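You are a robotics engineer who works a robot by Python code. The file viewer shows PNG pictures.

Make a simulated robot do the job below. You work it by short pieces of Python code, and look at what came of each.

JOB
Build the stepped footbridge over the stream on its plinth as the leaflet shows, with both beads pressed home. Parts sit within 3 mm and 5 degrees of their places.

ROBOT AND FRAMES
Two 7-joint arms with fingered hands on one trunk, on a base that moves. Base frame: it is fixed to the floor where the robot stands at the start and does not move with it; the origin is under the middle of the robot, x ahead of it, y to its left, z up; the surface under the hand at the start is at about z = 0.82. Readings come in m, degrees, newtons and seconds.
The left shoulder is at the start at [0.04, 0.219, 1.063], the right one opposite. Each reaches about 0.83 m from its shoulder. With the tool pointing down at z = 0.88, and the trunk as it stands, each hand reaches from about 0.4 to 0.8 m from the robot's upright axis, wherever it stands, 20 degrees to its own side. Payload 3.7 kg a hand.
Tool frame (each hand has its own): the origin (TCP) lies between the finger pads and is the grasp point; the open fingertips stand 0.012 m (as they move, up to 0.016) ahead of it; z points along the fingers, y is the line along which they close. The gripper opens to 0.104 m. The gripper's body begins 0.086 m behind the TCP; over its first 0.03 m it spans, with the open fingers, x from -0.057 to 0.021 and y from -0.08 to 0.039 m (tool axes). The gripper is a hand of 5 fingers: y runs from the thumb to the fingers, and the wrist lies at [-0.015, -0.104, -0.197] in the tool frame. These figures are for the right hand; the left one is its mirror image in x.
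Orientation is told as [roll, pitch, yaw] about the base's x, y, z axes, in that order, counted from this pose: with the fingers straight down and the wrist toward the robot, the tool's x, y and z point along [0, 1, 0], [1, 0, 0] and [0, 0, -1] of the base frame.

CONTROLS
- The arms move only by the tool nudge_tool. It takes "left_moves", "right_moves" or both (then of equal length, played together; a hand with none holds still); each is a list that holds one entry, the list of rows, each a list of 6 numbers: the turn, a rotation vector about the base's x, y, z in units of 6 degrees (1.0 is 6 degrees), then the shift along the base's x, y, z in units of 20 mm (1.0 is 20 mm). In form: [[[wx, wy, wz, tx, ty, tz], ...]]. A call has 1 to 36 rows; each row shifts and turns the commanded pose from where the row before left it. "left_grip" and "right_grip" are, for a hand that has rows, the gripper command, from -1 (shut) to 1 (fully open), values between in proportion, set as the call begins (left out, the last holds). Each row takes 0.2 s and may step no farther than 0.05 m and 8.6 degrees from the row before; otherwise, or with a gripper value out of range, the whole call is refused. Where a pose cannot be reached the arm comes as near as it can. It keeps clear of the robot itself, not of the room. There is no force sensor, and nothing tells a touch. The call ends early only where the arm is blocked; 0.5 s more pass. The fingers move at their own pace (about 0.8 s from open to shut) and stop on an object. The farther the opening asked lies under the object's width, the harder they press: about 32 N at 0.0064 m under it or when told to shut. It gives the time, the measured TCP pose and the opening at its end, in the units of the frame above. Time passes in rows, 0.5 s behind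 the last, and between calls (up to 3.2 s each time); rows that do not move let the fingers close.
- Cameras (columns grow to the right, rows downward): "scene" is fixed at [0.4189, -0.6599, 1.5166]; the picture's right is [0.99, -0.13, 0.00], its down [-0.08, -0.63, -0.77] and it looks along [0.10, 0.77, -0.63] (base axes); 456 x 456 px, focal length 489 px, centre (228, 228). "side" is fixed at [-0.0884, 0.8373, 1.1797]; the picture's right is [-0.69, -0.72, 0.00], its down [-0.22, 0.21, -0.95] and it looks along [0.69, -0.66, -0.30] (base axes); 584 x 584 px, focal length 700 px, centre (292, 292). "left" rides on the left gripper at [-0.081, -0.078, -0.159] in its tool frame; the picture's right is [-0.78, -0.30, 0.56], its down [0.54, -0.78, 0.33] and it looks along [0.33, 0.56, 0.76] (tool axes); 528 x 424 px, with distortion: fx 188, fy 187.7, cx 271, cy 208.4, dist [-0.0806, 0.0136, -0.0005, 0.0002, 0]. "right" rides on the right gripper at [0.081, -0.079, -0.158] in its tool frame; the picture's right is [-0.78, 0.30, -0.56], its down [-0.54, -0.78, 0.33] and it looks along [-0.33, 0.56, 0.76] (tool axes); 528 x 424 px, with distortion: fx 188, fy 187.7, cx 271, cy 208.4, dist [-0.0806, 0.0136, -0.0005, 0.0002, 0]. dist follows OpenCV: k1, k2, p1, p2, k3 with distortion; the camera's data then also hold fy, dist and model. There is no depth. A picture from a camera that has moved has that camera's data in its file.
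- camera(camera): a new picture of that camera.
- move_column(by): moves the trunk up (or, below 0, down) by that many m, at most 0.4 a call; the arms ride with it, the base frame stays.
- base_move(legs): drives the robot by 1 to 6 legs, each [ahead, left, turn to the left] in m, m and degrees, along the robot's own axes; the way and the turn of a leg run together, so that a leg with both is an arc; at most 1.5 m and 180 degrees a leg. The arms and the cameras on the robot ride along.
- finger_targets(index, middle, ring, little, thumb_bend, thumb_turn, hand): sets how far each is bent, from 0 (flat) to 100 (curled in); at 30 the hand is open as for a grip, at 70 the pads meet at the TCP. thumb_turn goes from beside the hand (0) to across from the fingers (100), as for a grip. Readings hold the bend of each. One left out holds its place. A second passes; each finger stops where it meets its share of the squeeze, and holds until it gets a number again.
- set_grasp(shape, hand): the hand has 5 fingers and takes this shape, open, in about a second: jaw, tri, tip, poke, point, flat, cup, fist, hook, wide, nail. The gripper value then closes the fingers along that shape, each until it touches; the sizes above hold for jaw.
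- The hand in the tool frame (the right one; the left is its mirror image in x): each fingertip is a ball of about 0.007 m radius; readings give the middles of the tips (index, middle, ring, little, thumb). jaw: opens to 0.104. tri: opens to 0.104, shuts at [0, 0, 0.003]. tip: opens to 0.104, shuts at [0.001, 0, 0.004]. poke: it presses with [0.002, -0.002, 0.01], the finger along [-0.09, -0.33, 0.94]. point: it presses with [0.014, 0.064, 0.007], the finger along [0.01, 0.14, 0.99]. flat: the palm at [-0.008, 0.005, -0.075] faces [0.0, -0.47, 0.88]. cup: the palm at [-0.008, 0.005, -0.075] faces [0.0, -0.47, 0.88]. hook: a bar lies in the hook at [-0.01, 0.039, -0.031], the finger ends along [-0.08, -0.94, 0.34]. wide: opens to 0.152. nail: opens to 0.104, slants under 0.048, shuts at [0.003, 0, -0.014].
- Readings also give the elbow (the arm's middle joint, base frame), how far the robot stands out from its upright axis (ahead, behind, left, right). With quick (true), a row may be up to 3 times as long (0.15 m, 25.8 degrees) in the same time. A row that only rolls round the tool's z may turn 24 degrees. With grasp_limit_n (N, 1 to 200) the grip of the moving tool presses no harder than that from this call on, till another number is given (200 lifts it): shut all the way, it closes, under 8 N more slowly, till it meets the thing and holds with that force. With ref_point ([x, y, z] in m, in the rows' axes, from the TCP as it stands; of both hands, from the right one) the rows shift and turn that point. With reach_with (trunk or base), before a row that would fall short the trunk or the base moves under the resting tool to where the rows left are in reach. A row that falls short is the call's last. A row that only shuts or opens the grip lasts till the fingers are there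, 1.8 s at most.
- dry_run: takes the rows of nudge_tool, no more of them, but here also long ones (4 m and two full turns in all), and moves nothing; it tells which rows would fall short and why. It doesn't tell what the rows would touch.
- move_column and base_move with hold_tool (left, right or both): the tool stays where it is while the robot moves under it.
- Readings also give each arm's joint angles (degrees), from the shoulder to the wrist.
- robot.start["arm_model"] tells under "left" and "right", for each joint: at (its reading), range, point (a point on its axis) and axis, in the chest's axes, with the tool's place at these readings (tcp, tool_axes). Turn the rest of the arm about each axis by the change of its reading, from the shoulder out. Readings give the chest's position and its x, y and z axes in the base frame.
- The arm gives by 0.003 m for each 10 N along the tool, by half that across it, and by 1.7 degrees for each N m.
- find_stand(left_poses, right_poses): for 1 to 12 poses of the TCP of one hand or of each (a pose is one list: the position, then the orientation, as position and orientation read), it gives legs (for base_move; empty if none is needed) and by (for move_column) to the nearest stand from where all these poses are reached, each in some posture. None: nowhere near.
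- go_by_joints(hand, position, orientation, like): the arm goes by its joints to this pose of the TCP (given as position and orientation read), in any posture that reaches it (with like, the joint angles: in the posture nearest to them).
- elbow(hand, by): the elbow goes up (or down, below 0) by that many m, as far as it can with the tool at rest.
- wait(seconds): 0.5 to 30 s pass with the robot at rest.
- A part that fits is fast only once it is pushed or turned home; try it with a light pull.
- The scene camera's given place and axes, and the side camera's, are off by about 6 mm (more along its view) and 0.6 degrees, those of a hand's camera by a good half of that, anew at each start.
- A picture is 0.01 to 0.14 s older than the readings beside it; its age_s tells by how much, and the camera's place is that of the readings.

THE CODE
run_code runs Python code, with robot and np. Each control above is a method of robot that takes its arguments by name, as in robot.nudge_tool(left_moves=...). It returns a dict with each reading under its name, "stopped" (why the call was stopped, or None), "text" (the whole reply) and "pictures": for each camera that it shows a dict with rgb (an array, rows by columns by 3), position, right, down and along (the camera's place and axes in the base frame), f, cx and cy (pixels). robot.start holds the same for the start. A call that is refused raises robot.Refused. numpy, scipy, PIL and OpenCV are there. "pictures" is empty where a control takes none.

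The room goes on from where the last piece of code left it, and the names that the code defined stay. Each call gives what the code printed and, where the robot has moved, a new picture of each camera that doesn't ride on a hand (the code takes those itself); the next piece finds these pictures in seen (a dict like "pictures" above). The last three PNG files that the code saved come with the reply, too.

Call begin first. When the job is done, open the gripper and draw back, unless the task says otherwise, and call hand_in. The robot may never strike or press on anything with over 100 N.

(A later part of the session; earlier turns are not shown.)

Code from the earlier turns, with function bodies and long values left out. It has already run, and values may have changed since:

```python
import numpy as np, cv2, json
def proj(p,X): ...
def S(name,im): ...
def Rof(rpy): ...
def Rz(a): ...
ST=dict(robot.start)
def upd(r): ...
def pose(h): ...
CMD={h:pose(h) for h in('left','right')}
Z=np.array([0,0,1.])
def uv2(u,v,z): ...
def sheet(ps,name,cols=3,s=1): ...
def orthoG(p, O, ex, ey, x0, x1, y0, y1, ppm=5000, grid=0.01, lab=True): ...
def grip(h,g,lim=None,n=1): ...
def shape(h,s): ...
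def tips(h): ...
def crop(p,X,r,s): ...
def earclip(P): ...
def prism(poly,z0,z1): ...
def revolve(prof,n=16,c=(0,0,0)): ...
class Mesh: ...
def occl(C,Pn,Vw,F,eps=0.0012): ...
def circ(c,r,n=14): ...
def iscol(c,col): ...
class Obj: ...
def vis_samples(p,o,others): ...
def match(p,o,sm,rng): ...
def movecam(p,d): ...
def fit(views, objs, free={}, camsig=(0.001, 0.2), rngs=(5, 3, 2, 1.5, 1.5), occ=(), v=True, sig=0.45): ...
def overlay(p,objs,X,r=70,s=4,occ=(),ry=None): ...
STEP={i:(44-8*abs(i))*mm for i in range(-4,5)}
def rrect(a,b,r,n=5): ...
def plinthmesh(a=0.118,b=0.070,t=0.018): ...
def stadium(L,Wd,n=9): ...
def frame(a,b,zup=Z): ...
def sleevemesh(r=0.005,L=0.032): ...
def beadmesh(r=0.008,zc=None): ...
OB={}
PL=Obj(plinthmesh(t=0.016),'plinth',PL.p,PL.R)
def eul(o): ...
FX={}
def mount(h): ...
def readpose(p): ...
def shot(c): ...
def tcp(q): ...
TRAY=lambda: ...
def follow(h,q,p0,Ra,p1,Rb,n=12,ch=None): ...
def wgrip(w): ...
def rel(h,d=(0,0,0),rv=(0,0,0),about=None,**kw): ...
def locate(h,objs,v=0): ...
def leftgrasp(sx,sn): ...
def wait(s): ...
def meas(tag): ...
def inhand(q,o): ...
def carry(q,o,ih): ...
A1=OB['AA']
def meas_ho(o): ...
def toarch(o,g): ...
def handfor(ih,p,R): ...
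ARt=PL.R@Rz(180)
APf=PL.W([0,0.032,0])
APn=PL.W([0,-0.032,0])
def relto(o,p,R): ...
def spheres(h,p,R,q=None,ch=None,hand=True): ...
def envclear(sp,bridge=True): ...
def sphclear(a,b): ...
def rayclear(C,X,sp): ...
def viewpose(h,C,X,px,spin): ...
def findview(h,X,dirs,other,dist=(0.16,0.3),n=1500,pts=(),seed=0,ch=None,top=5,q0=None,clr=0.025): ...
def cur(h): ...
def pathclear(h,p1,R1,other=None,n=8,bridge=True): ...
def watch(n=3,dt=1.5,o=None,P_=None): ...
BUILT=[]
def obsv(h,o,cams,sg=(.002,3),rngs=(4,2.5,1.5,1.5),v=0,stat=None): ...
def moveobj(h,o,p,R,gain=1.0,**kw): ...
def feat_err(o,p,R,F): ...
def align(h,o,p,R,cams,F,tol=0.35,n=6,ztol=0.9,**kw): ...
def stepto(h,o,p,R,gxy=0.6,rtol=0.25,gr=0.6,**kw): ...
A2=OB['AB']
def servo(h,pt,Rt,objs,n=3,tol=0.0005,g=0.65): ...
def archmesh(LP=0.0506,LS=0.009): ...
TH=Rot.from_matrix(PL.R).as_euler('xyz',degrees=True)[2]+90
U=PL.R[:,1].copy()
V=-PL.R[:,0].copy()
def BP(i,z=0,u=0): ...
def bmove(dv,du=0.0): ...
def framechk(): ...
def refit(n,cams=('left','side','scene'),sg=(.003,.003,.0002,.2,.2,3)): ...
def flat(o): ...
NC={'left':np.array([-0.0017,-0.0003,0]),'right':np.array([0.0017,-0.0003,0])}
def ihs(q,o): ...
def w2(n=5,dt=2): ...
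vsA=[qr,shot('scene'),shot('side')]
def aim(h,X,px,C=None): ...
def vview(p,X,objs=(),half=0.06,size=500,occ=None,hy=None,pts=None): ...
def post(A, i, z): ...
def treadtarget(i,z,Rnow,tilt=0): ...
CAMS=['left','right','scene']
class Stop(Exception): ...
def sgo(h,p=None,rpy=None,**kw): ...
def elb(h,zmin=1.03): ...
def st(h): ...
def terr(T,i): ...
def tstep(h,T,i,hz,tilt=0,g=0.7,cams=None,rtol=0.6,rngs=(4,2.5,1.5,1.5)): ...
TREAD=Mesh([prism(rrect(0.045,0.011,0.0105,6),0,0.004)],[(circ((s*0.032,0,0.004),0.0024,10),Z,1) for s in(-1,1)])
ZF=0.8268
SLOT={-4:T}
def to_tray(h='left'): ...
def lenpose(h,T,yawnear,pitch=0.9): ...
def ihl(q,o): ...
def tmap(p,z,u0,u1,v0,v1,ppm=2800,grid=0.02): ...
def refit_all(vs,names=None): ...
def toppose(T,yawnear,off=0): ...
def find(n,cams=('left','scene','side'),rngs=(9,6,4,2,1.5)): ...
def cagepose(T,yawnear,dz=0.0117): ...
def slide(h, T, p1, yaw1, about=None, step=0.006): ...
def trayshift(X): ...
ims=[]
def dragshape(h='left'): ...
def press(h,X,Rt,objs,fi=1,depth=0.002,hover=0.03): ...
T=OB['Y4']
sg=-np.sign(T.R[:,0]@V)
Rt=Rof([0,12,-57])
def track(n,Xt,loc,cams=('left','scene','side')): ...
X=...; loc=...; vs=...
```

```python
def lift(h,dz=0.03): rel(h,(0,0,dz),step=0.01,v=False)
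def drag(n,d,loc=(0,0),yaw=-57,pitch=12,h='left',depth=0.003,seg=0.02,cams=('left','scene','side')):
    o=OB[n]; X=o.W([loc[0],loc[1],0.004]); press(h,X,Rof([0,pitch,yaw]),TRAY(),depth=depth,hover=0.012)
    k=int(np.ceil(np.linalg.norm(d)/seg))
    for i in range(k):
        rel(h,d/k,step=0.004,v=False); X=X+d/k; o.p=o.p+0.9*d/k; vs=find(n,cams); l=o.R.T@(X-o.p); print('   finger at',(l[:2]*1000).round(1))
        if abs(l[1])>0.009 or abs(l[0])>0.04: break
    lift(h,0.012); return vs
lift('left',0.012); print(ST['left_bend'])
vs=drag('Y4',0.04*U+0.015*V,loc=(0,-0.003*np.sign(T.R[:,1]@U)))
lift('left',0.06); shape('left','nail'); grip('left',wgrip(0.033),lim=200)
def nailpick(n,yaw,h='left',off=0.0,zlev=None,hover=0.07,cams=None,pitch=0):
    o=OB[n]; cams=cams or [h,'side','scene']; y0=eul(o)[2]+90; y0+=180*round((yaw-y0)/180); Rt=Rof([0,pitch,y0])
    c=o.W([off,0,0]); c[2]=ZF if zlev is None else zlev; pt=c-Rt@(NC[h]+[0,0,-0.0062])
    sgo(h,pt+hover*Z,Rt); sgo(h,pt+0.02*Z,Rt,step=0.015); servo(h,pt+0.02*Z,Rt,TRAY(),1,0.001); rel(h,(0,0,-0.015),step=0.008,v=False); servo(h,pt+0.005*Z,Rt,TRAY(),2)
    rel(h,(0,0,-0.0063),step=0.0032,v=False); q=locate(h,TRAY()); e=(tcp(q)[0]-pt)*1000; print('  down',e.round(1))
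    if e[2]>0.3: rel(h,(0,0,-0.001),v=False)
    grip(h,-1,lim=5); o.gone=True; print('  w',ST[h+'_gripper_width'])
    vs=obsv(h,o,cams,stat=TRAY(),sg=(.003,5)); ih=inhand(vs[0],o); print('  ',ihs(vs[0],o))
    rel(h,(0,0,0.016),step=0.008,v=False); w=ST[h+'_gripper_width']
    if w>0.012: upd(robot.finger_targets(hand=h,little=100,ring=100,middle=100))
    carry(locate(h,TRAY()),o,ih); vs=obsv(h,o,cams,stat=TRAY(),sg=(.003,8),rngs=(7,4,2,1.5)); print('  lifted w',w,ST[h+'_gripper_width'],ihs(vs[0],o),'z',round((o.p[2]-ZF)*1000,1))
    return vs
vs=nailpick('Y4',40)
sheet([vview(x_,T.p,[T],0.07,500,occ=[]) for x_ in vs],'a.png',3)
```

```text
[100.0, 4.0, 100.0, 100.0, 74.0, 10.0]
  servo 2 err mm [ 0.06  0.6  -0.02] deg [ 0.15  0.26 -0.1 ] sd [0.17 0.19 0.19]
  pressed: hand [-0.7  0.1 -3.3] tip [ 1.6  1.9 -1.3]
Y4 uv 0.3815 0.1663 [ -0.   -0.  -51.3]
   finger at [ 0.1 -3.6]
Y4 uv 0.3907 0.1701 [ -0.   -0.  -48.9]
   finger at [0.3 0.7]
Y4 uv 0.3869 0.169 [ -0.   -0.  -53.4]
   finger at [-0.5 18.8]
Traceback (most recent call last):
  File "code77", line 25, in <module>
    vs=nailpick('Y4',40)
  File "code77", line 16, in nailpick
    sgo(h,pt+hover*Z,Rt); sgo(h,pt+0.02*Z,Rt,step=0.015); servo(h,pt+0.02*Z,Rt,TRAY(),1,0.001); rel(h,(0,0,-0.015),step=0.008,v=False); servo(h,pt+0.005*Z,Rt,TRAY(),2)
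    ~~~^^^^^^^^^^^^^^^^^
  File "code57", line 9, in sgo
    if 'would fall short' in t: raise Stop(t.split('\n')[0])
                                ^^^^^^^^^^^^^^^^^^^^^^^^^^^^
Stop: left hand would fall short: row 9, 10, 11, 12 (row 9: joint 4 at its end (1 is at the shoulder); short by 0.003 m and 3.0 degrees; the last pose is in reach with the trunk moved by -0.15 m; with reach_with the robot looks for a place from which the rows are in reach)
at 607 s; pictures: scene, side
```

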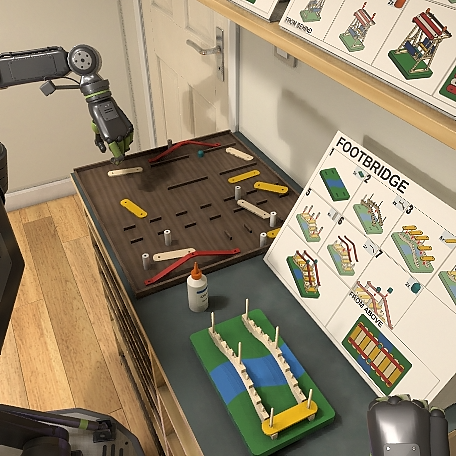

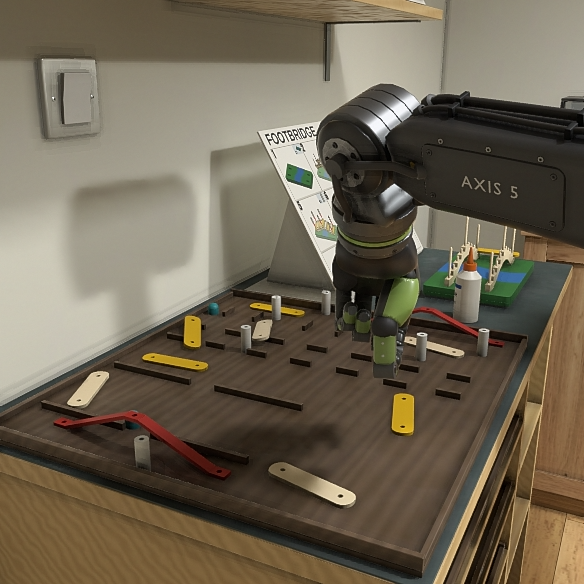

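```python
def column(by):
    r=upd(robot.move_column(by=float(by),hold_tool='both'))
    for h in('left','right'): print(h,'read-cmd',((pose(h)[0]-CMD[h][0])*1000).round(1)); st(h)
    print(ST['chest position'],ST['trunk travel left (down, up)'])
column(0.13)
vs=nailpick('Y4',40,hover=0.035); st('left')
sheet([vview(x_,T.p,[T],0.07,500,occ=[]) for x_ in vs],'a.png',3)
```

```text
left read-cmd [-1.9 -0.9  1.3]
left [0.262 0.378 0.913] elbow [-0.0353, 0.4145, 1.2258] q [71.8, 114.6, -91.4, 114.1, 114.3, -58.8, -68.3] clear (np.float64(0.033), 'tray')
right read-cmd [ 0.8 -0.3 -1.8]
right [ 0.661 -0.372  0.971] elbow [0.2919, -0.5031, 1.0518] q [53.6, 37.3, -31.8, 40.6, 133.4, -78.6, -115.6] clear (np.float64(0.124), 'table')
[0.0345, -0.101, 1.1911] [-0.43, 0.041]
  servo 1 err mm [ 1.6  -0.03 -0.44] deg [-0.01  0.12  0.22] sd [0.1  0.12 0.18]
  servo 2 err mm [ 0.26 -0.13 -0.03] deg [-0.03  0.15  0.28] sd [0.13 0.15 0.25]
  down [-0.4 -0.9 -0.9]
  w 0.0156
   (array([-1.9, -2.4, -6.7]), array([ 1.4, -0.2, -1. ]))
  lifted w 0.0155 0.0174 (array([-2. , -2. , -5.9]), array([-1.8,  4.7, -0.6])) z 14.8
left [0.308 0.287 0.837] elbow [0.0594, 0.4348, 1.187] q [82.3, 94.7, -129.9, 140.4, 9.9, -68.9, 110.0] clear (np.float64(-0.035), 'tray')
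at 621 s; pictures: scene, side, a.png
```

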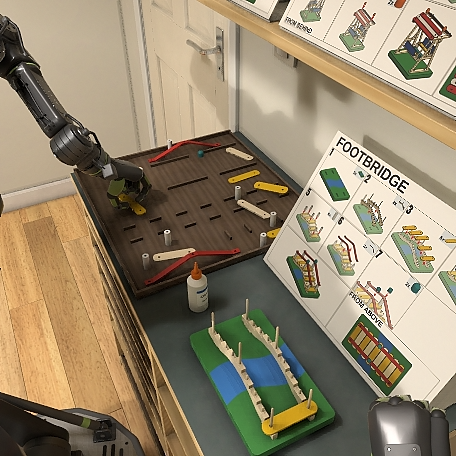

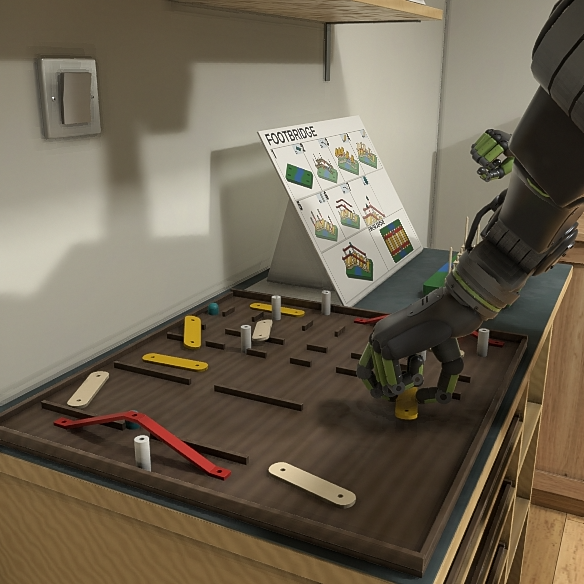

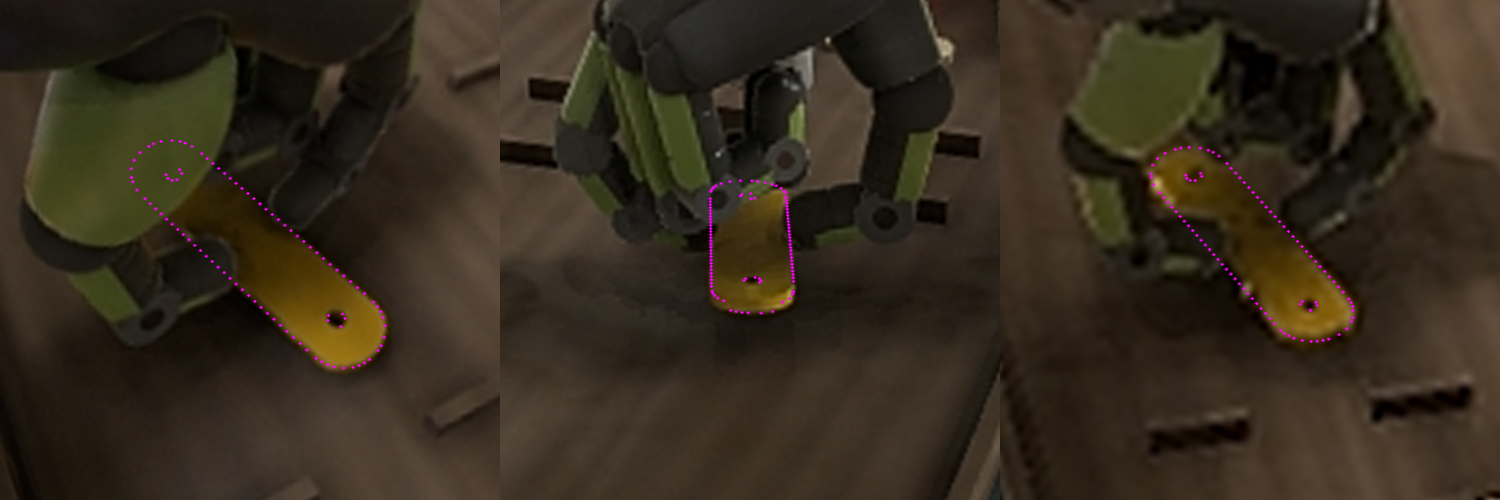

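```python
ih=inhand(vs[0],T); rel('left',0.03*Z+0.04*U,step=0.012,v=False)
Rrib=np.c_[V,-U,Z]
def near(R,Rnow): return R if R[:,0]@Rnow[:,0]>0 else R@Rz(180)
pR=uv2(0.481,0.0775,ZF+0.008); RR=near(Rrib,T.R); ph,Rh=handfor(ih,pR,RR); sgo('left',ph+0.04*Z,Rh); st('left')
q=locate('left',TRAY()); carry(q,T,ih)
S('a.png',np.hstack([tmap(q,ZF+0.008,0.33,0.57,0.0,0.14,4000,0.01),tmap(shot('scene'),ZF+0.008,0.33,0.57,0.0,0.14,4000,0.01)]))
```

```text
left [0.428 0.232 0.871] elbow [0.137, 0.4296, 1.1798] q [88.3, 81.1, -116.4, 129.2, 32.8, -57.9, 89.7] clear (np.float64(-0.01), 'tray')
at 623 s; pictures: scene, side, a.png
```

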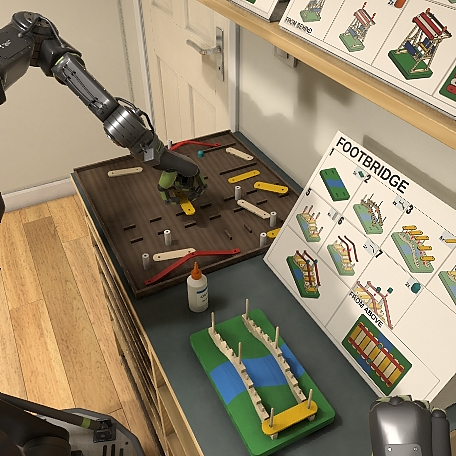

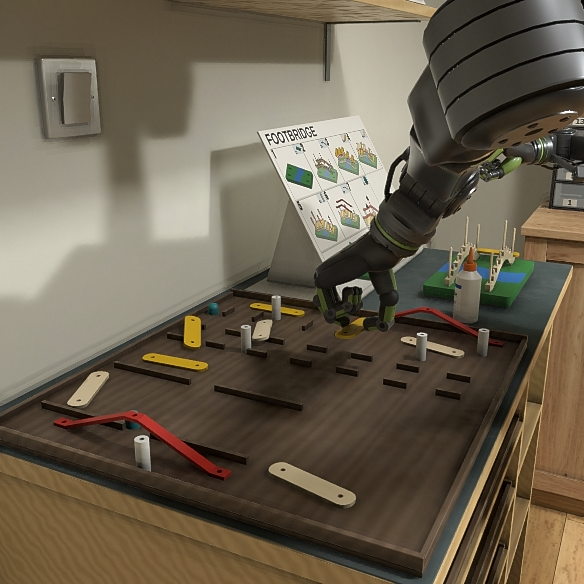

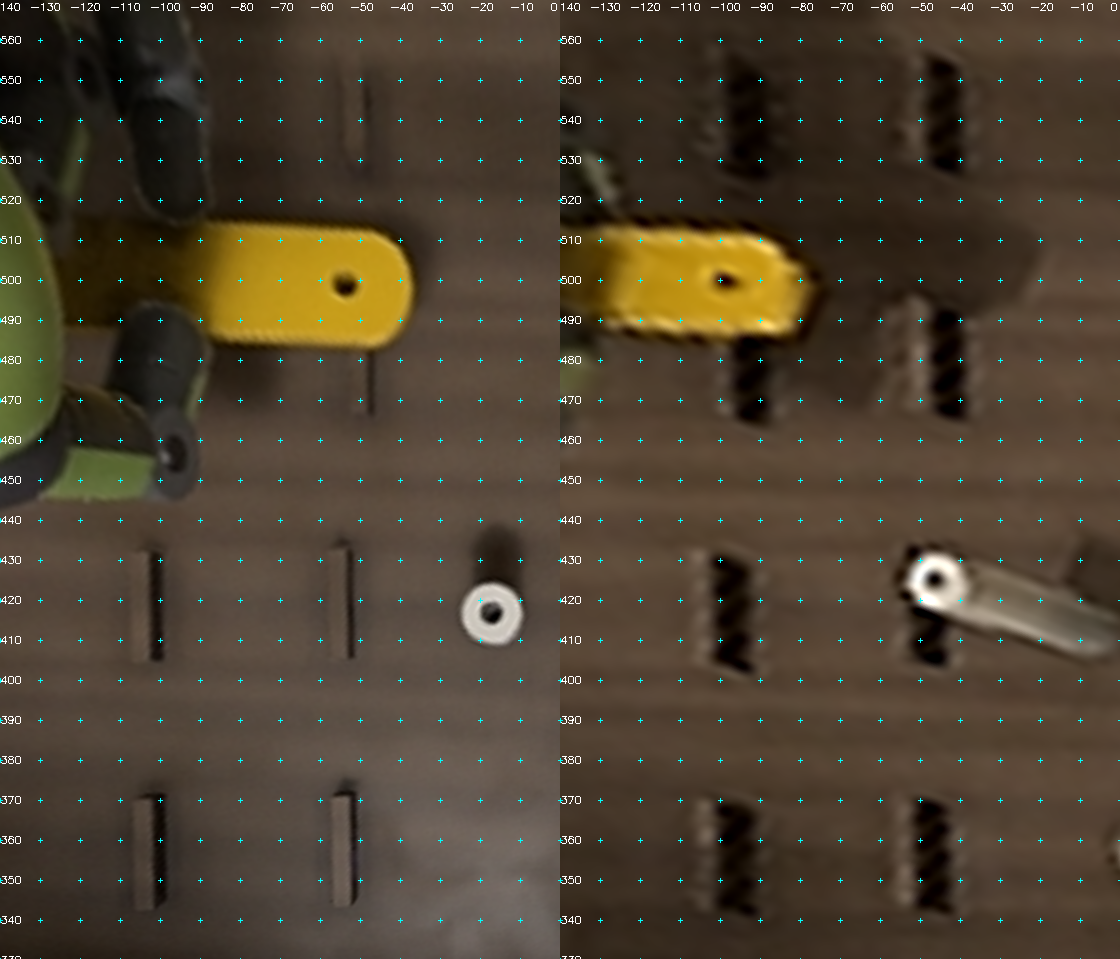

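```python
RIBS={'a':uv2(0.4805,0.0757,ZF+0.008),'b':uv2(0.5425,0.0762,ZF+0.008),'c':uv2(0.4185,0.0795,ZF+0.008)}
TC=['left','side','scene']
def lay(n,p,R,h='left',cams=TC):
    o=OB[n]; R=near(R,o.R)
    for dz in(0.012,0.003,-0.0005):
        if dz>0: vs=obsv(h,o,cams,stat=TRAY(),sg=(.003,6),rngs=(6,4,2,1.5))
        if dz>0.005: moveobj(h,o,p+dz*Z,R,step=0.01)
        else: rel(h,p+dz*Z-o.p,v=False,step=0.005); o.p=p+max(dz,0)*Z
    grip(h,wgrip(0.032),lim=200); lift(h,0.045); o.R=R.copy(); o.tilted=True
    vs=obsv(h,o,cams,stat=TRAY(),sg=(.003,3),rngs=(6,4,2,1.5)); print('  laid',relto(o,p,R)); o.gone=False; return vs
vs=lay('Y4',RIBS['a'],Rrib)
def lenpick(n,yaw,h='left',cams=TC,lim=5,dz=0.0050):
    o=OB[n]; shape(h,'tri'); grip(h,1,lim=200)
    pt,Rt=lenpose(h,o,yaw,pitch=1.0); pt=pt+(dz-0.010)*Z
    sgo(h,pt+0.05*Z,Rt); sgo(h,pt+0.016*Z,Rt,step=0.012); servo(h,pt+0.016*Z,Rt,TRAY(),1,0.001); rel(h,(0,0,-0.016),step=0.008,v=False); servo(h,pt,Rt,TRAY(),2)
    grip(h,wgrip(0.09)); grip(h,wgrip(0.078),lim=lim); wait(1); o.gone=True; print('  w',ST[h+'_gripper_width'],(tips(h)[[0,1,4]]*1000).round(1).tolist())
    vs=obsv(h,o,cams,stat=TRAY(),sg=(.003,5)); ih=inhand(vs[0],o); print('  ',ihl(vs[0],o))
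    rel(h,(0,0,0.008),step=0.004,v=False); carry(locate(h,TRAY()),o,ih)
    vs=obsv(h,o,cams,stat=TRAY(),sg=(.003,8),rngs=(7,4,2,1.5)); print('  lifted',ST[h+'_gripper_width'],ihl(vs[0],o),'z',round((o.p[2]-ZF)*1000,1))
    return vs
vs=lenpick('Y4',-71)
def w3(o,n=4,h='left',cams=TC,dt=2):
    for i in range(n):
        wait(dt); vs=obsv(h,o,cams,stat=TRAY(),sg=(.003,8),rngs=(5,3,2,1.5)); print(ihl(vs[0],o),ST[h+'_gripper_width'],(tips(h)[[0,1,4]]*1000).round(1).tolist())
    return vs
vs=w3(T,3)
sheet([vview(x_,T.p,[T],0.07,500,occ=[]) for x_ in vs],'a.png',3)
```

```text
laid (array([ 0.21,  0.03, -0.04]), array([ 1.05, -0.07,  0.44]))
  servo 1 err mm [-0.19  0.69 -0.09] deg [ 0.16  0.01 -0.17] sd [0.11 0.14 0.17]
  servo 2 err mm [0.68 0.27 0.31] deg [ 0.2  -0.05 -0.18] sd [0.12 0.15 0.16]
  w 0.086 [[-9.4, 48.6, 3.3], [9.0, 48.3, 4.4], [-1.0, -49.5, 3.2]]
   (array([0.5, 0.3, 3.8]), array([ 0.7, -1.8,  1.4]))
  lifted 0.0873 (array([0.6, 1. , 4. ]), array([1.1, 0. , 1.1])) z 16.6
(array([0.6, 1.1, 3.9]), array([1.2, 0.2, 1. ])) 0.0859 [[-8.7, 49.6, 4.8], [9.0, 50.5, 4.5], [-0.3, -48.9, 3.3]]
(array([0.6, 1. , 3.6]), array([ 1.4, -0.4,  1.5])) 0.0855 [[-8.7, 49.6, 4.8], [9.0, 50.5, 4.5], [-0.8, -48.5, 3.1]]
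(array([0.6, 1. , 3.6]), array([ 1.5, -0.5,  1.5])) 0.0855 [[-8.7, 49.6, 4.8], [9.0, 50.5, 4.5], [-0.8, -48.5, 3.1]]
at 648 s; pictures: scene, side, a.png
```

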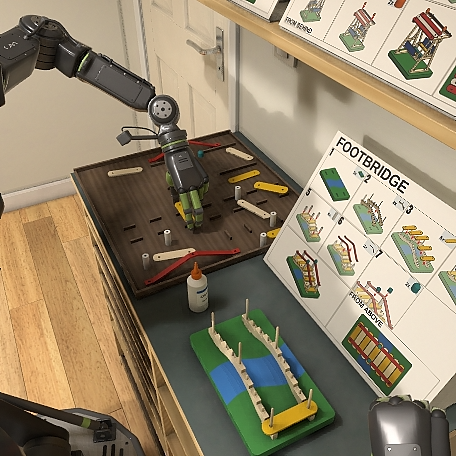

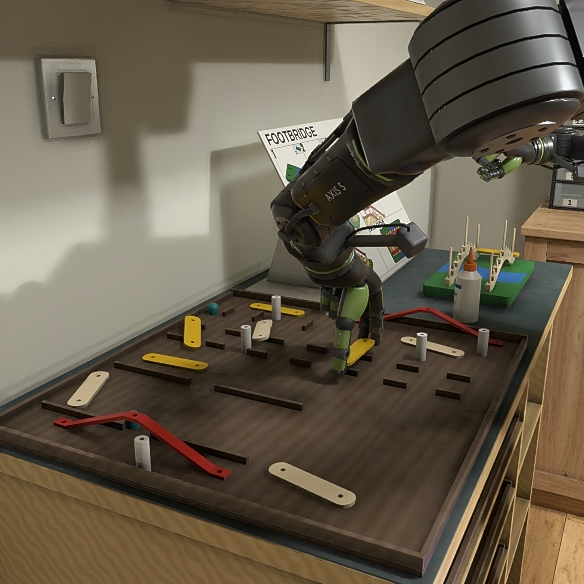

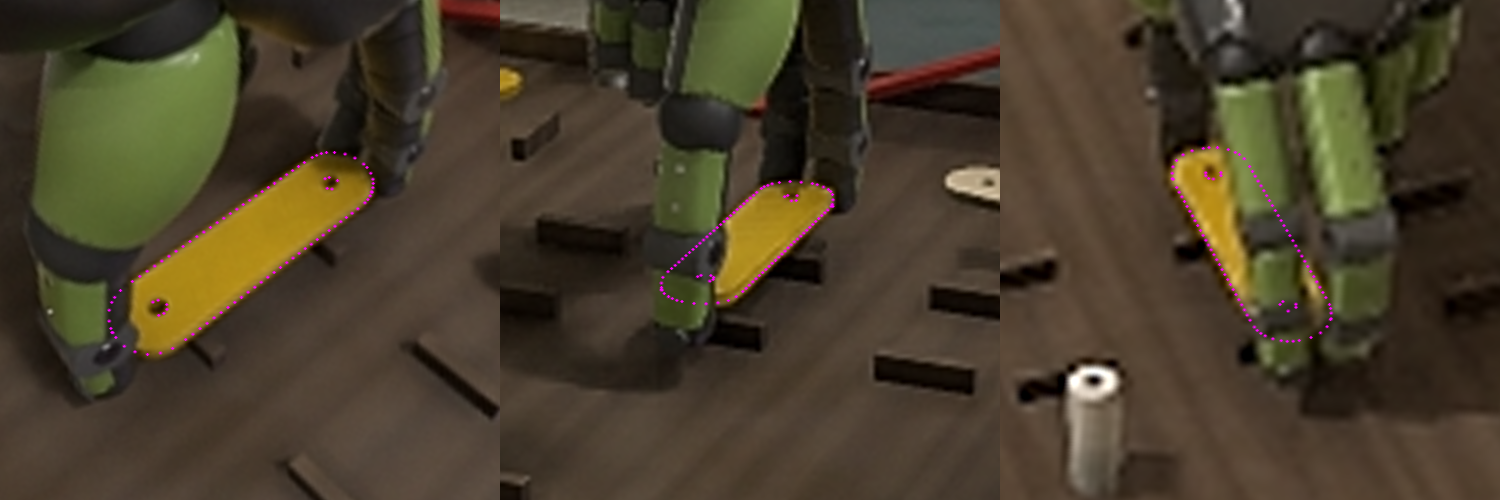

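```python
def freeze(h='left',**k):
    a=dict(hand=h,little=100,ring=100); a.update(k); upd(robot.finger_targets(**a))
freeze(); vs=w3(T,2,dt=1); ih=inhand(vs[0],T)
def tobridge(h,T,ih,i,yaw,hz):
    p,R=CMD[h]; sgo(h,np.r_[p[:2],0.99],R,step=0.02)
    Rnow=Rof([0,0,yaw])@ih[1]; pT,RT=treadtarget(i,STEP[i]+hz,Rnow); ph,Rh=handfor(ih,pT,RT)
    w=np.r_[ph[:2],0.99]; c=pathclear(h,w,Rh); print(c)
    if c[0]<0.0: raise Stop('path')
    sgo(h,w,Rh,astep=4); st(h); sgo(h,ph+0.012*Z,Rh,step=0.015); st(h)
    carry(locate(h,[PL]+BUILT),T,ih); vs=obsv(h,T,CAMS,sg=(.003,5),rngs=(7,4,2.5,1.5),v=1); print(terr(T,i).round(1).tolist(),ihl(vs[0],T),T.sd.round(2)); return vs
vs=tobridge('left',T,ih,4,TH,0.055)
sheet([vview(x_,T.p-0.01*Z,[T,A1,A2]) for x_ in vs],'a.png',3)
```

```text
(array([0.7, 1. , 3.6]), array([ 1.3, -0.6,  1.4])) 0.0845 [[-8.7, 49.6, 4.8], [9.0, 50.5, 4.5], [-0.8, -48.5, 3.1]]
(array([0.7, 1. , 3.6]), array([ 1.4, -0.5,  1.4])) 0.0845 [[-8.7, 49.6, 4.8], [9.0, 50.5, 4.5], [-0.8, -48.5, 3.1]]
(np.float64(0.03012073037808441), 'bridge')
left [ 0.484 -0.115  0.991] elbow [0.3884, 0.1521, 1.2075] q [91.5, 9.7, -93.9, 107.0, 55.6, -103.9, 114.1] clear (np.float64(0.058), 'bottle')
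left [ 0.485 -0.114  0.926] elbow [0.3879, 0.1512, 1.1628] q [85.2, 9.6, -98.7, 105.6, 48.6, -100.3, 116.2] clear (np.float64(0.026), 'bottle')
 fit 0y:33/98(0.08) 0p:301/361(0.13) 0w:198/276(0.16) 0w:233/242(0.13) 0y:73/74(0.35) 1y:51/84(0.10) 1p:127/236(0.12) 1w:151/265(0.19) 1w:177/226(0.19) 1y:86/87(0.23) 2y:39/96(0.04) 2p:346/355(0.11) 2w:241/285(0.13) 2w:276/285(0.15) 2y:85/85(0.14)
[[-0.8, -1.3, 66.9], [-1.2, -1.1, 66.3]] (array([0.8, 1.8, 4. ]), array([2. , 1.1, 1.1])) [1.2  0.4  0.39 1.67 0.42 0.62]
at 660 s; pictures: scene, side, a.png
```

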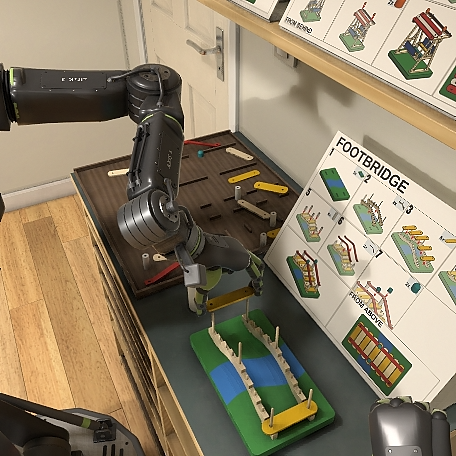

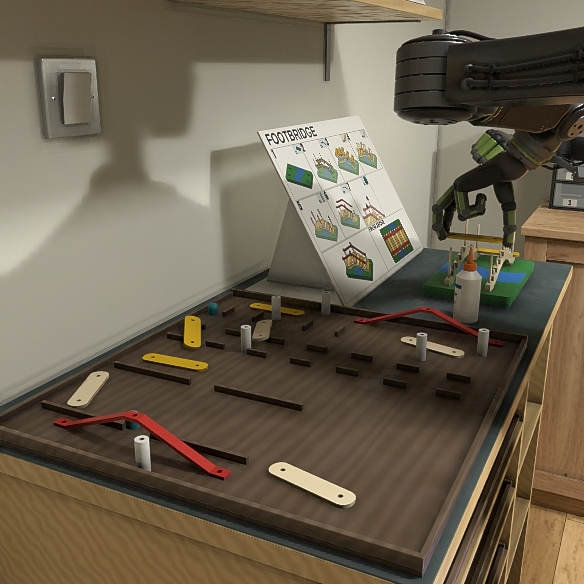

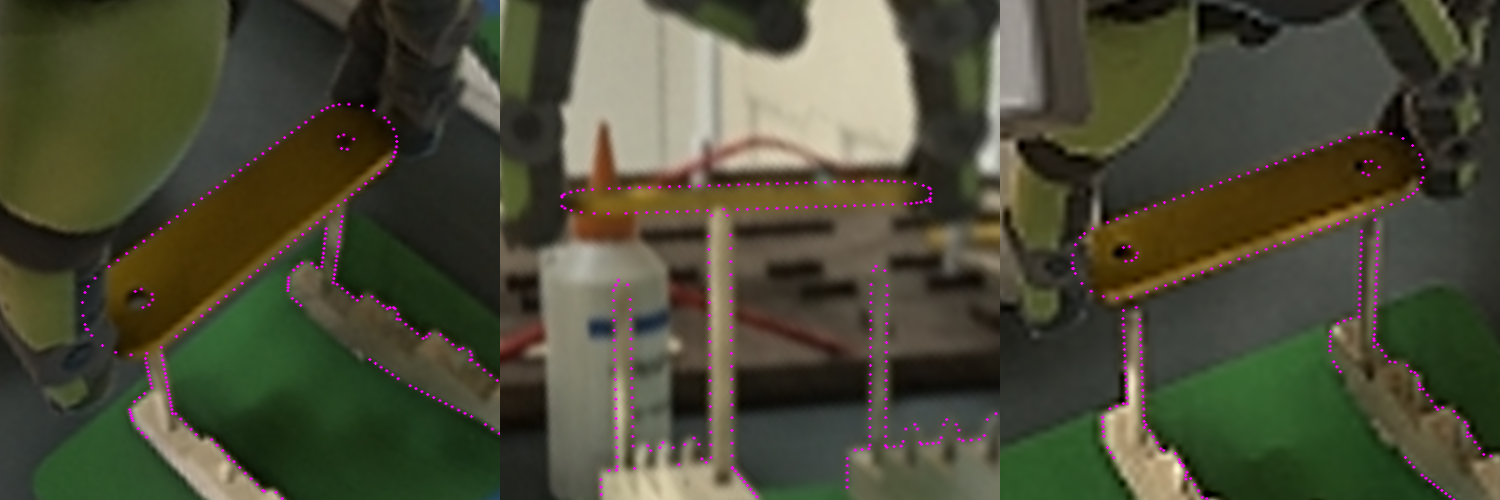

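```python
WOODMIN=[85]
def iscol(c,col):
    r,g,b=c[...,0],c[...,1],c[...,2]
    if col=='wood': return (r>WOODMIN[0])&(r>g*0.99)&(g>b*1.05)&(b>0.48*r)&(r<g*1.3)
    if col=='yellow': return (r>32)&(b<0.52*g)&(r>g*1.04)&(r<g*1.7)
    if col=='green': return (g>r*1.25)&(g>b*1.15)
    if col=='blue': return (b>r*1.4)&(b>g*1.15)
    if col=='plinth': return iscol(c,'green')|iscol(c,'blue')
    if col=='red': return (r>g*1.6)&(r>35)
    if col=='white': return (b>WOODMIN[0]*0.8)&(b>0.82*r)&(b<1.2*r)
    if col=='teal': return (g>r*1.4)&(b>r*1.4)&(b<g*1.3)
_fit=fit
def fit(views,objs,*a,**k):
    WOODMIN[0]=50 if any(o is PL for o in objs) and not any(o in TRAY() for o in objs) else 80
    return _fit(views,objs,*a,**k)
ihs_n=ihs
def ihs(q,o): return ihl(q,o) if abs(inhand(q,o)[1][1,0])>0.7 else ihs_n(q,o)
vs=obsv('left',T,CAMS,sg=(.003,5),v=1); print(terr(T,4).round(1).tolist(),ihl(vs[0],T),T.sd.round(2))
def thread(h,T,i,L,depths,tol=0.55,tilt=0):
    for hz in(L+0.006,): vs,e=tstep(h,T,i,hz,tilt)
    for k in range(8):
        vs,e=tstep(h,T,i,L+0.002,tilt)
        if np.abs(e[:,:2]).max()<tol: break
    else: raise Stop('not aligned')
    for dd in depths:
        vs,e=tstep(h,T,i,L-dd,tilt,rtol=1.0)
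        if e[:,2].max()>(L-dd)*1000+2.6: print('LAG'); break
    return vs,e
vs,e=thread('left',T,4,0.0506,(0.001,0.004,0.008,0.014,0.022))
sheet([vview(x_,T.p,[T]) for x_ in vs],'a.png',3)
```

```text
fit 0y:78/98(0.18) 0p:304/369(0.13) 0w:253/276(0.15) 0w:233/244(0.13) 0y:73/74(0.36) 1y:63/84(0.26) 1p:126/236(0.12) 1w:157/265(0.18) 1w:188/226(0.18) 1y:86/87(0.22) 2y:87/96(0.17) 2p:347/355(0.10) 2w:262/285(0.13) 2w:280/286(0.15) 2y:84/85(0.14)
[[-1.4, -1.1, 67.0], [-1.8, -1.5, 66.6]] (array([0.7, 1.2, 3.8]), array([ 1.8, -0.1,  1.6])) [0.31 0.21 0.3  1.23 0.34 0.33]
h56.6 [[0.01, 0.35, 57.88], [-0.36, -0.28, 58.03]] tiltU -0.8 [0.4 0.9 3.2] [ 1.4 -1.   1.8]
h52.6 [[0.13, -0.42, 53.21], [-0.25, -1.02, 53.22]] tiltU -0.3 [0.5 0.9 3.5] [ 1.5 -0.5  1.8]
h52.6 [[-0.91, 0.0, 53.3], [-1.29, -0.76, 53.66]] tiltU -3.2 [0.3 0.5 2.8] [ 1.2 -3.4  1.9]
h52.6 [[-0.34, -0.69, 53.15], [-0.71, -0.3, 52.77]] tiltU -2.8 [-0.   0.2  2. ] [ 1.9 -5.5  1.3]
h52.6 [[-0.24, -0.52, 52.5], [-0.61, -0.79, 53.16]] tiltU -4.3 [-0.3  0.1  1.4] [ 1.1 -7.4  1.9]
h52.6 [[-0.22, -0.98, 53.24], [-0.6, 0.2, 52.68]] tiltU -2.7 [0.  0.1 1.6] [ 2.1 -8.9  1. ]
h52.6 [[0.37, -0.37, 52.91], [-0.03, 0.4, 51.51]] tiltU -0.1 [-0.1  0.1  1.5] [ 2.9 -8.5  0.4]
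h49.6 [[0.65, -0.2, 52.93], [0.18, 0.48, 49.65]] tiltU -1.8 [0.6 0.1 0.8] [  4.5 -10.1   0.4]
LAG
at 665 s; pictures: scene, side, a.png
```

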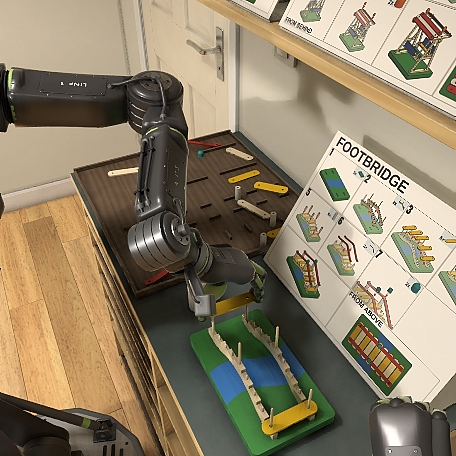

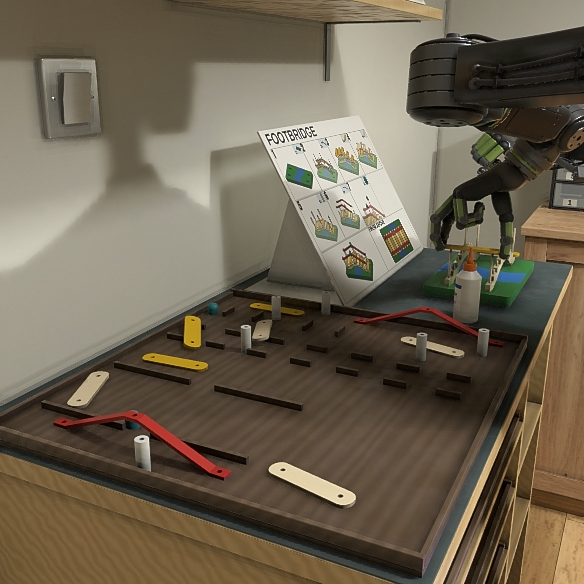

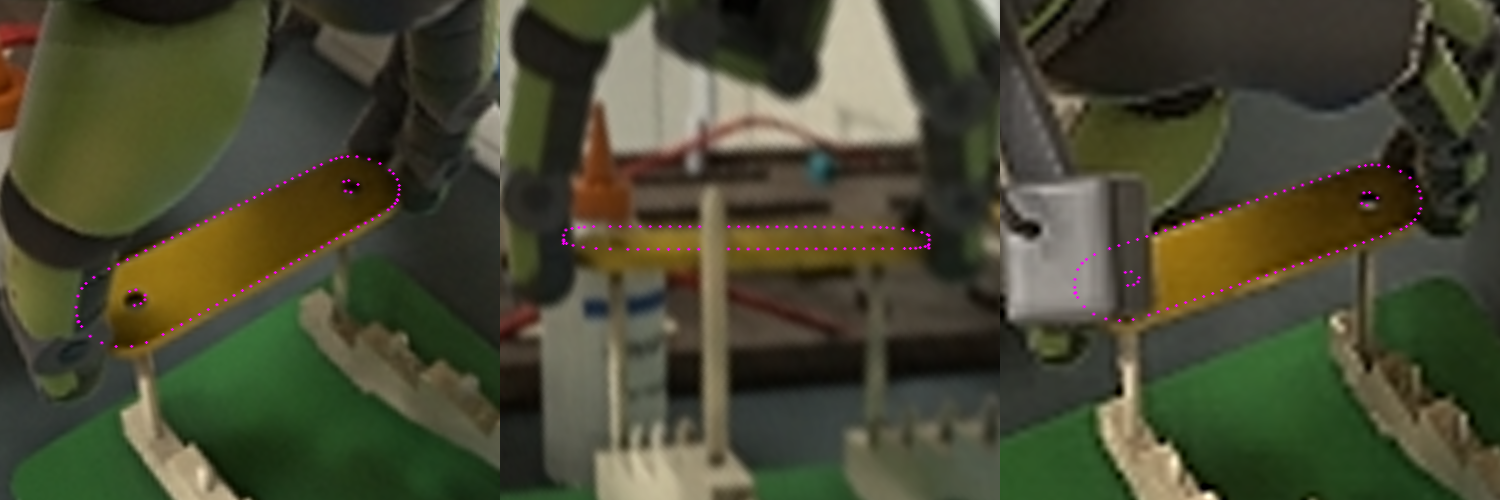

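```python
from scipy.special import erf
LIB3=r'''
PSF={'left':0.6,'right':1.0,'scene':0.55,'side':0.7}
def vis_samples(p,o,others):
    C=p['position']; sm=o.m.samples(o.R.T@(C-o.p))
    if len(sm)==0: return sm
    Pw=o.W(sm[:,:3]); uv=proj(p,Pw); H,W=p['rgb'].shape[:2]
    dz=(Pw-C)@np.array(p['along'])
    ok=(uv[:,0]>4)&(uv[:,0]<W-5)&(uv[:,1]>4)&(uv[:,1]<H-5)&(dz>0.45*np.linalg.norm(Pw-C,axis=1))
    sm=sm[ok]; Pw=Pw[ok]
    if len(sm)==0: return sm
    ov=sm[:,6:9]/np.linalg.norm(sm[:,6:9],axis=1,keepdims=True)
    d=Pw-C; d/=np.linalg.norm(d,axis=1,keepdims=True)
    nn=np.cross(d,sm[:,3:6]@o.R.T); nn/=np.linalg.norm(nn,axis=1,keepdims=True)+1e-12; nn*=np.sign(np.einsum('ij,ij->i',nn,ov@o.R.T))[:,None]
    hid=np.zeros(len(sm),bool); sil=sm[:,9]==0
    for q in [o]+[x for x in others if x is not o]:
        Vw=q.W(q.m.V); cc=q.W(q.m.c)-C
        near=np.linalg.norm(np.cross(d,cc),axis=1)<q.m.r+0.004
        if not near.any(): continue
        if q is o:
            hid[near]|=occl(C,(Pw+nn*0.0003*sil[:,None])[near],Vw,q.m.F)
        else:
            for k in(-0.0015,0.0015): hid[near]|=occl(C,(Pw+nn*k)[near],Vw,q.m.F,0.002)
        if q.col==o.col:
            s2=near&sil
            hid[s2]|=occl(C,(Pw+nn*0.0018+d*0.1)[s2],Vw,q.m.F)
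    sm=sm[~hid]; nn=nn[~hid]; Pw=Pw[~hid]
    if len(sm)==0: return sm
    u0=proj(p,Pw); t=proj(p,Pw+1e-4*sm[:,3:6]@o.R.T)-u0; t/=np.linalg.norm(t,axis=1,keepdims=True)+1e-12
    a=proj(p,Pw+sm[:,10:13]@o.R.T)-u0; wpx=np.abs(a[:,0]*t[:,1]-a[:,1]*t[:,0])
    return np.c_[sm,np.where(sm[:,9]==0,o.m.wsil,getattr(o.m,'wtex',1.0)),wpx]
def match(p,o,sm,rng):
    ok,uvm,n,w=match1(p,o,sm,rng)
    I=np.where((sm[:,14]>0.3)&(sm[:,14]<5.5)&(sm[:,9]==0))[0]
    if len(I)==0: return ok,uvm,n,w
    sg=PSF[p['name']]; wp=sm[I,14]; uv=proj(p,o.W(sm[I,:3])); nI=n[I]; t=np.c_[nI[:,1],-nI[:,0]]
    h=0.25; ds=np.arange(-rng,rng+1e-6,h); mg=1.2+sg*1.3
    ss=np.arange(-np.ceil((rng+5.5+mg)/h)*h,rng+mg+h,h); pr=0
    for k in(-0.7,0,0.7):
        g=(uv[:,None]+ss[None,:,None]*nI[:,None]+k*t[:,None]).astype(np.float32)
        pr=pr+cv2.remap(p['f32'],g[...,0],g[...,1],cv2.INTER_CUBIC,borderMode=cv2.BORDER_REPLICATE)/3
    x=ss[None,None,:]-ds[None,:,None]; Phi=lambda z:0.5*(1+erf(z/sg/1.41421))
    B=np.broadcast_to(Phi(x),(len(I),len(ds),len(ss))); Tp=1-Phi(x+wp[:,None,None]); Sd=1-B-Tp
    Wn=np.clip((mg-x)/h,0,1)*np.clip((x+wp[:,None,None]+mg)/h,0,1); sw=Wn.sum(2)
    yy=np.einsum('nds,ns->nd',Wn,(pr**2).sum(2)); yb=np.einsum('nds,nsc->ndc',Wn*B,pr); yt=np.einsum('nds,nsc->ndc',Wn*Tp,pr); ysd=np.einsum('nds,nsc->ndc',Wn*Sd,pr)
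    mom=lambda a,b:(Wn*a*b).sum(2)
    bb,bt,bs,tt,ts,s2=mom(B,B),mom(B,Tp),mom(B,Sd),mom(Tp,Tp),mom(Tp,Sd),mom(Sd,Sd)
    best=np.full(sw.shape,1e9); con=np.zeros(sw.shape)
    for k in(0.3,0.4,0.5,0.62,0.75,0.88,1.0,1.15,1.35,1.6,2.0):
        ff=tt+2*k*ts+k*k*s2; bf=bt+k*bs; yf=yt+k*ysd; det=bb*ff-bf*bf
        cb=(ff[...,None]*yb-bf[...,None]*yf)/det[...,None]; cf=(bb[...,None]*yf-bf[...,None]*yb)/det[...,None]
        e=np.maximum(yy-(cb*yb).sum(2)-(cf*yf).sum(2),0)/sw; c=np.linalg.norm(cf-cb,axis=2)
        good=iscol(cf*max(1,k),o.col)&(c>18)&(cb.min(2)>-12)
        if o.col=='plinth': good&=~iscol(cb,'plinth')
        else: good&=~(iscol(cb,o.col)&(cb.sum(2)>0.6*cf.sum(2)))
        e=np.where(good,(e+6)/(c*c+1),1e9); m_=e<best; best=np.where(m_,e,best); con=np.where(m_,np.linalg.norm(k*cf-cb,axis=2),con)
    sc=best*(1+0.5*(ds/rng)**2); j=sc.argmin(1); r=np.arange(len(I)); g=(best[r,j]<0.03)&(j>0)&(j<len(ds)-1); j=np.clip(j,1,len(ds)-2)
    a,b,c=best[r,j-1],best[r,j],best[r,j+1]; g&=(a<1e8)&(c<1e8); off=ds[j]+h*np.clip(0.5*(a-c)/(a-2*b+c+1e-12),-1,1)
    ok[I]=g; uvm[I]=uv+off[:,None]*nI; w[I]=0.6*np.clip(con[r,j]/70,0.1,1)*sm[I,13]
    return ok,uvm,n,w
'''
match1=match; open('lib3.py','w').write(LIB3); exec(LIB3)
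TREAD.wtex=3.0
for p in vs: p['name']=p.get('name','scene')
FX['scene']['name']='scene'; FX['side']['name']='side'
vs=[shot(c) for c in CAMS+['side']]
fit(vs,[PL]+BUILT,v=0,rngs=(2,1.5)); carry(vs[0],T,ih); print(terr(T,4).round(2).tolist())
fit(vs,[T,PL]+BUILT,{T:[.002]*3+[5]*3},v=1,rngs=(3,2,1.5,1.5)); print(terr(T,4).round(2).tolist(),ihl(vs[0],T),T.sd.round(2))
sheet([vview(x_,T.p,[T],size=400) for x_ in vs],'a.png',4)
```

```text
[[1.55, 0.9, 48.5], [1.18, 0.54, 48.43]]
 fit 0y:57/98(0.20) 0p:280/335(0.15) 0w:238/270(0.19) 0w:223/245(0.10) 0y:67/69(0.18) 1y:66/82(0.33) 1p:160/238(0.13) 1w:140/261(0.22) 1w:189/221(0.20) 1y:87/87(0.26) 2y:59/96(0.16) 2p:291/355(0.08) 2w:242/273(0.18) 2w:265/276(0.15) 2y:83/85(0.16) 3y:52/85(0.24) 3p:176/344(0.19) 3w:54/214(1.08) 3w:122/205(0.15) 3y:15/21(0.22)
[[1.4, 1.54, 50.22], [1.0, 0.77, 48.93]] (array([1.3, 0.9, 2.6]), array([ 2.5, -5.3,  1.7])) [0.19 0.14 0.14 0.59 0.22 0.26]
at 665 s; pictures: a.png
```

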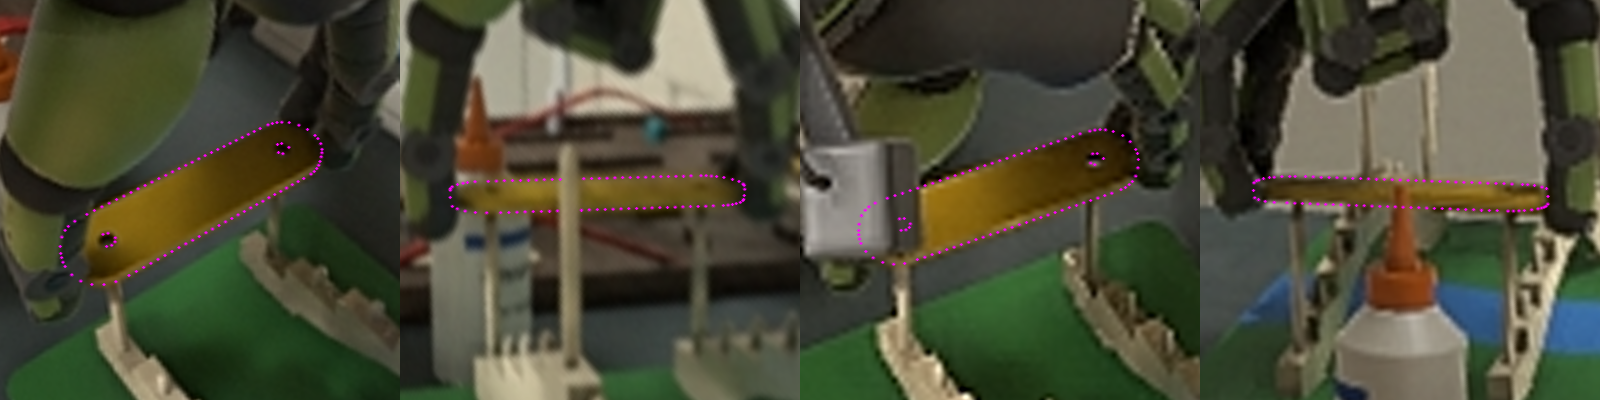

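```python
rel('left',(0,0,0.005),v=False); T.p[2]+=0.0045
CAMS=['left','right','scene','side']
vs=obsv('left',T,CAMS,sg=(.002,5)); print(terr(T,4).round(2).tolist(),ihl(vs[0],T))
for p in vsA: p['name']=p.get('name') 
vsA[1]['name']='scene'; vsA[2]['name']='side'
Y5=SLOT[-4]
fit(vs[:3]+vsA[:2],[PL,A1,A2],{A1:[.0005]*3+[1,.2,.2],A2:[.0005]*3+[1,.2,.2]},occ=[T],v=1,rngs=(2,1.5,1.5)); print(relto(A1,APf,ARt),relto(A2,APn,ARt))
fit(vs[:3],[PL,A1,A2,Y5],{Y5:[.001]*3+[2,2,2]},occ=[T],v=0,rngs=(2,1.5,1.5)); print(terr(Y5,-4).round(2).tolist())
vs=obsv('left',T,CAMS,sg=(.002,5)); print(terr(T,4).round(2).tolist(),ihl(vs[0],T))
```

```text
[[1.41, 2.0, 53.6], [1.02, 1.63, 52.41]] (array([1.4, 1.4, 3.2]), array([ 2.6, -5.3,  1.4]))
 fit 0p:283/347(0.09) 0w:248/292(0.09) 0w:240/265(0.09) 1p:164/252(0.13) 1w:157/277(0.18) 1w:194/243(0.17) 2p:295/354(0.07) 2w:235/285(0.14) 2w:269/286(0.16) 3p:97/165(0.15) 3w:199/278(0.19) 3w:188/220(0.17) 4p:315/354(0.06) 4w:273/285(0.21) 4w:271/286(0.17)
(array([ 0.49, -0.19,  0.09]), array([-0.39,  0.09, -0.12])) (array([-0.07,  0.11,  0.15]), array([-0.23,  0.04,  0.16]))
[[-0.02, 0.22, -0.17], [0.2, -0.06, 0.04]]
[[1.45, 2.6, 53.57], [0.83, 1.35, 52.39]] (array([1.5, 1.5, 3.4]), array([ 2.5, -5.5,  1.5]))
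at 665 s; pictures: scene, side
```

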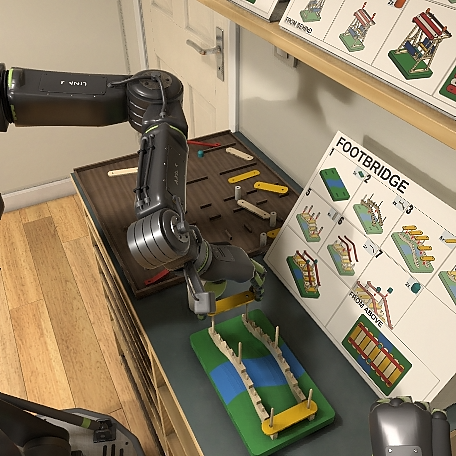

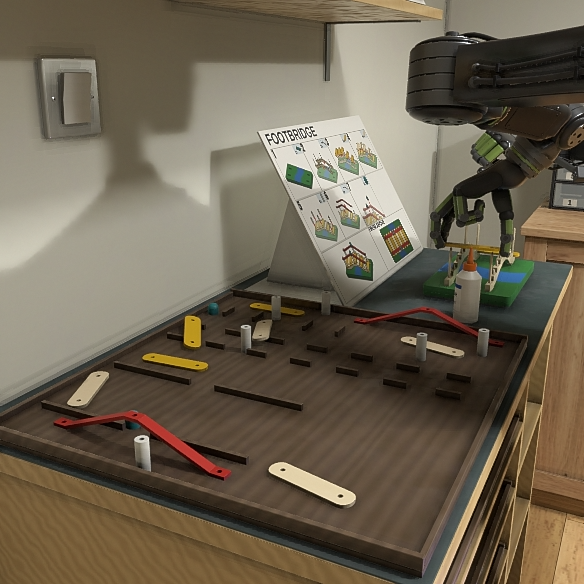

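```python
vs,e=thread('left',T,4,0.0506,(0.001,0.004,0.008,0.014,0.022))
sheet([vview(x_,T.p,[T],size=400) for x_ in vs],'a.png',4)
```

```text
h56.6 [[-0.33, 0.33, 57.61], [-0.92, 0.22, 57.37]] tiltU 2.2 [1.3 0.8 3.2] [ 2.5 -4.1  1.4]
h52.6 [[0.37, 0.22, 52.54], [-0.23, -0.05, 52.47]] tiltU 2.3 [1.2 1.  3.2] [ 2.4 -4.1  1.5]
h49.6 [[0.36, -0.02, 48.54], [-0.25, -0.42, 48.71]] tiltU 1.6 [1.3 0.9 3.2] [ 2.2 -4.8  1.6]
h46.6 [[0.74, -0.07, 47.33], [0.12, -0.07, 47.07]] tiltU 0.3 [1.4 1.  3.3] [ 2.7 -6.   1.3]
h42.6 [[0.16, 0.22, 42.31], [-0.47, -0.29, 42.01]] tiltU 1.9 [1.3 1.2 3.4] [ 2.5 -4.5  1.8]
h36.6 [[0.89, 0.74, 36.23], [0.24, 0.34, 36.1]] tiltU 2.7 [1.3 1.  3.4] [ 2.5 -3.7  1.7]
h28.6 [[0.18, 0.61, 30.62], [-0.49, 0.28, 30.34]] tiltU 2.3 [1.2 0.4 3. ] [ 2.7 -4.   1.6]
at 669 s; pictures: scene, side, a.png
```

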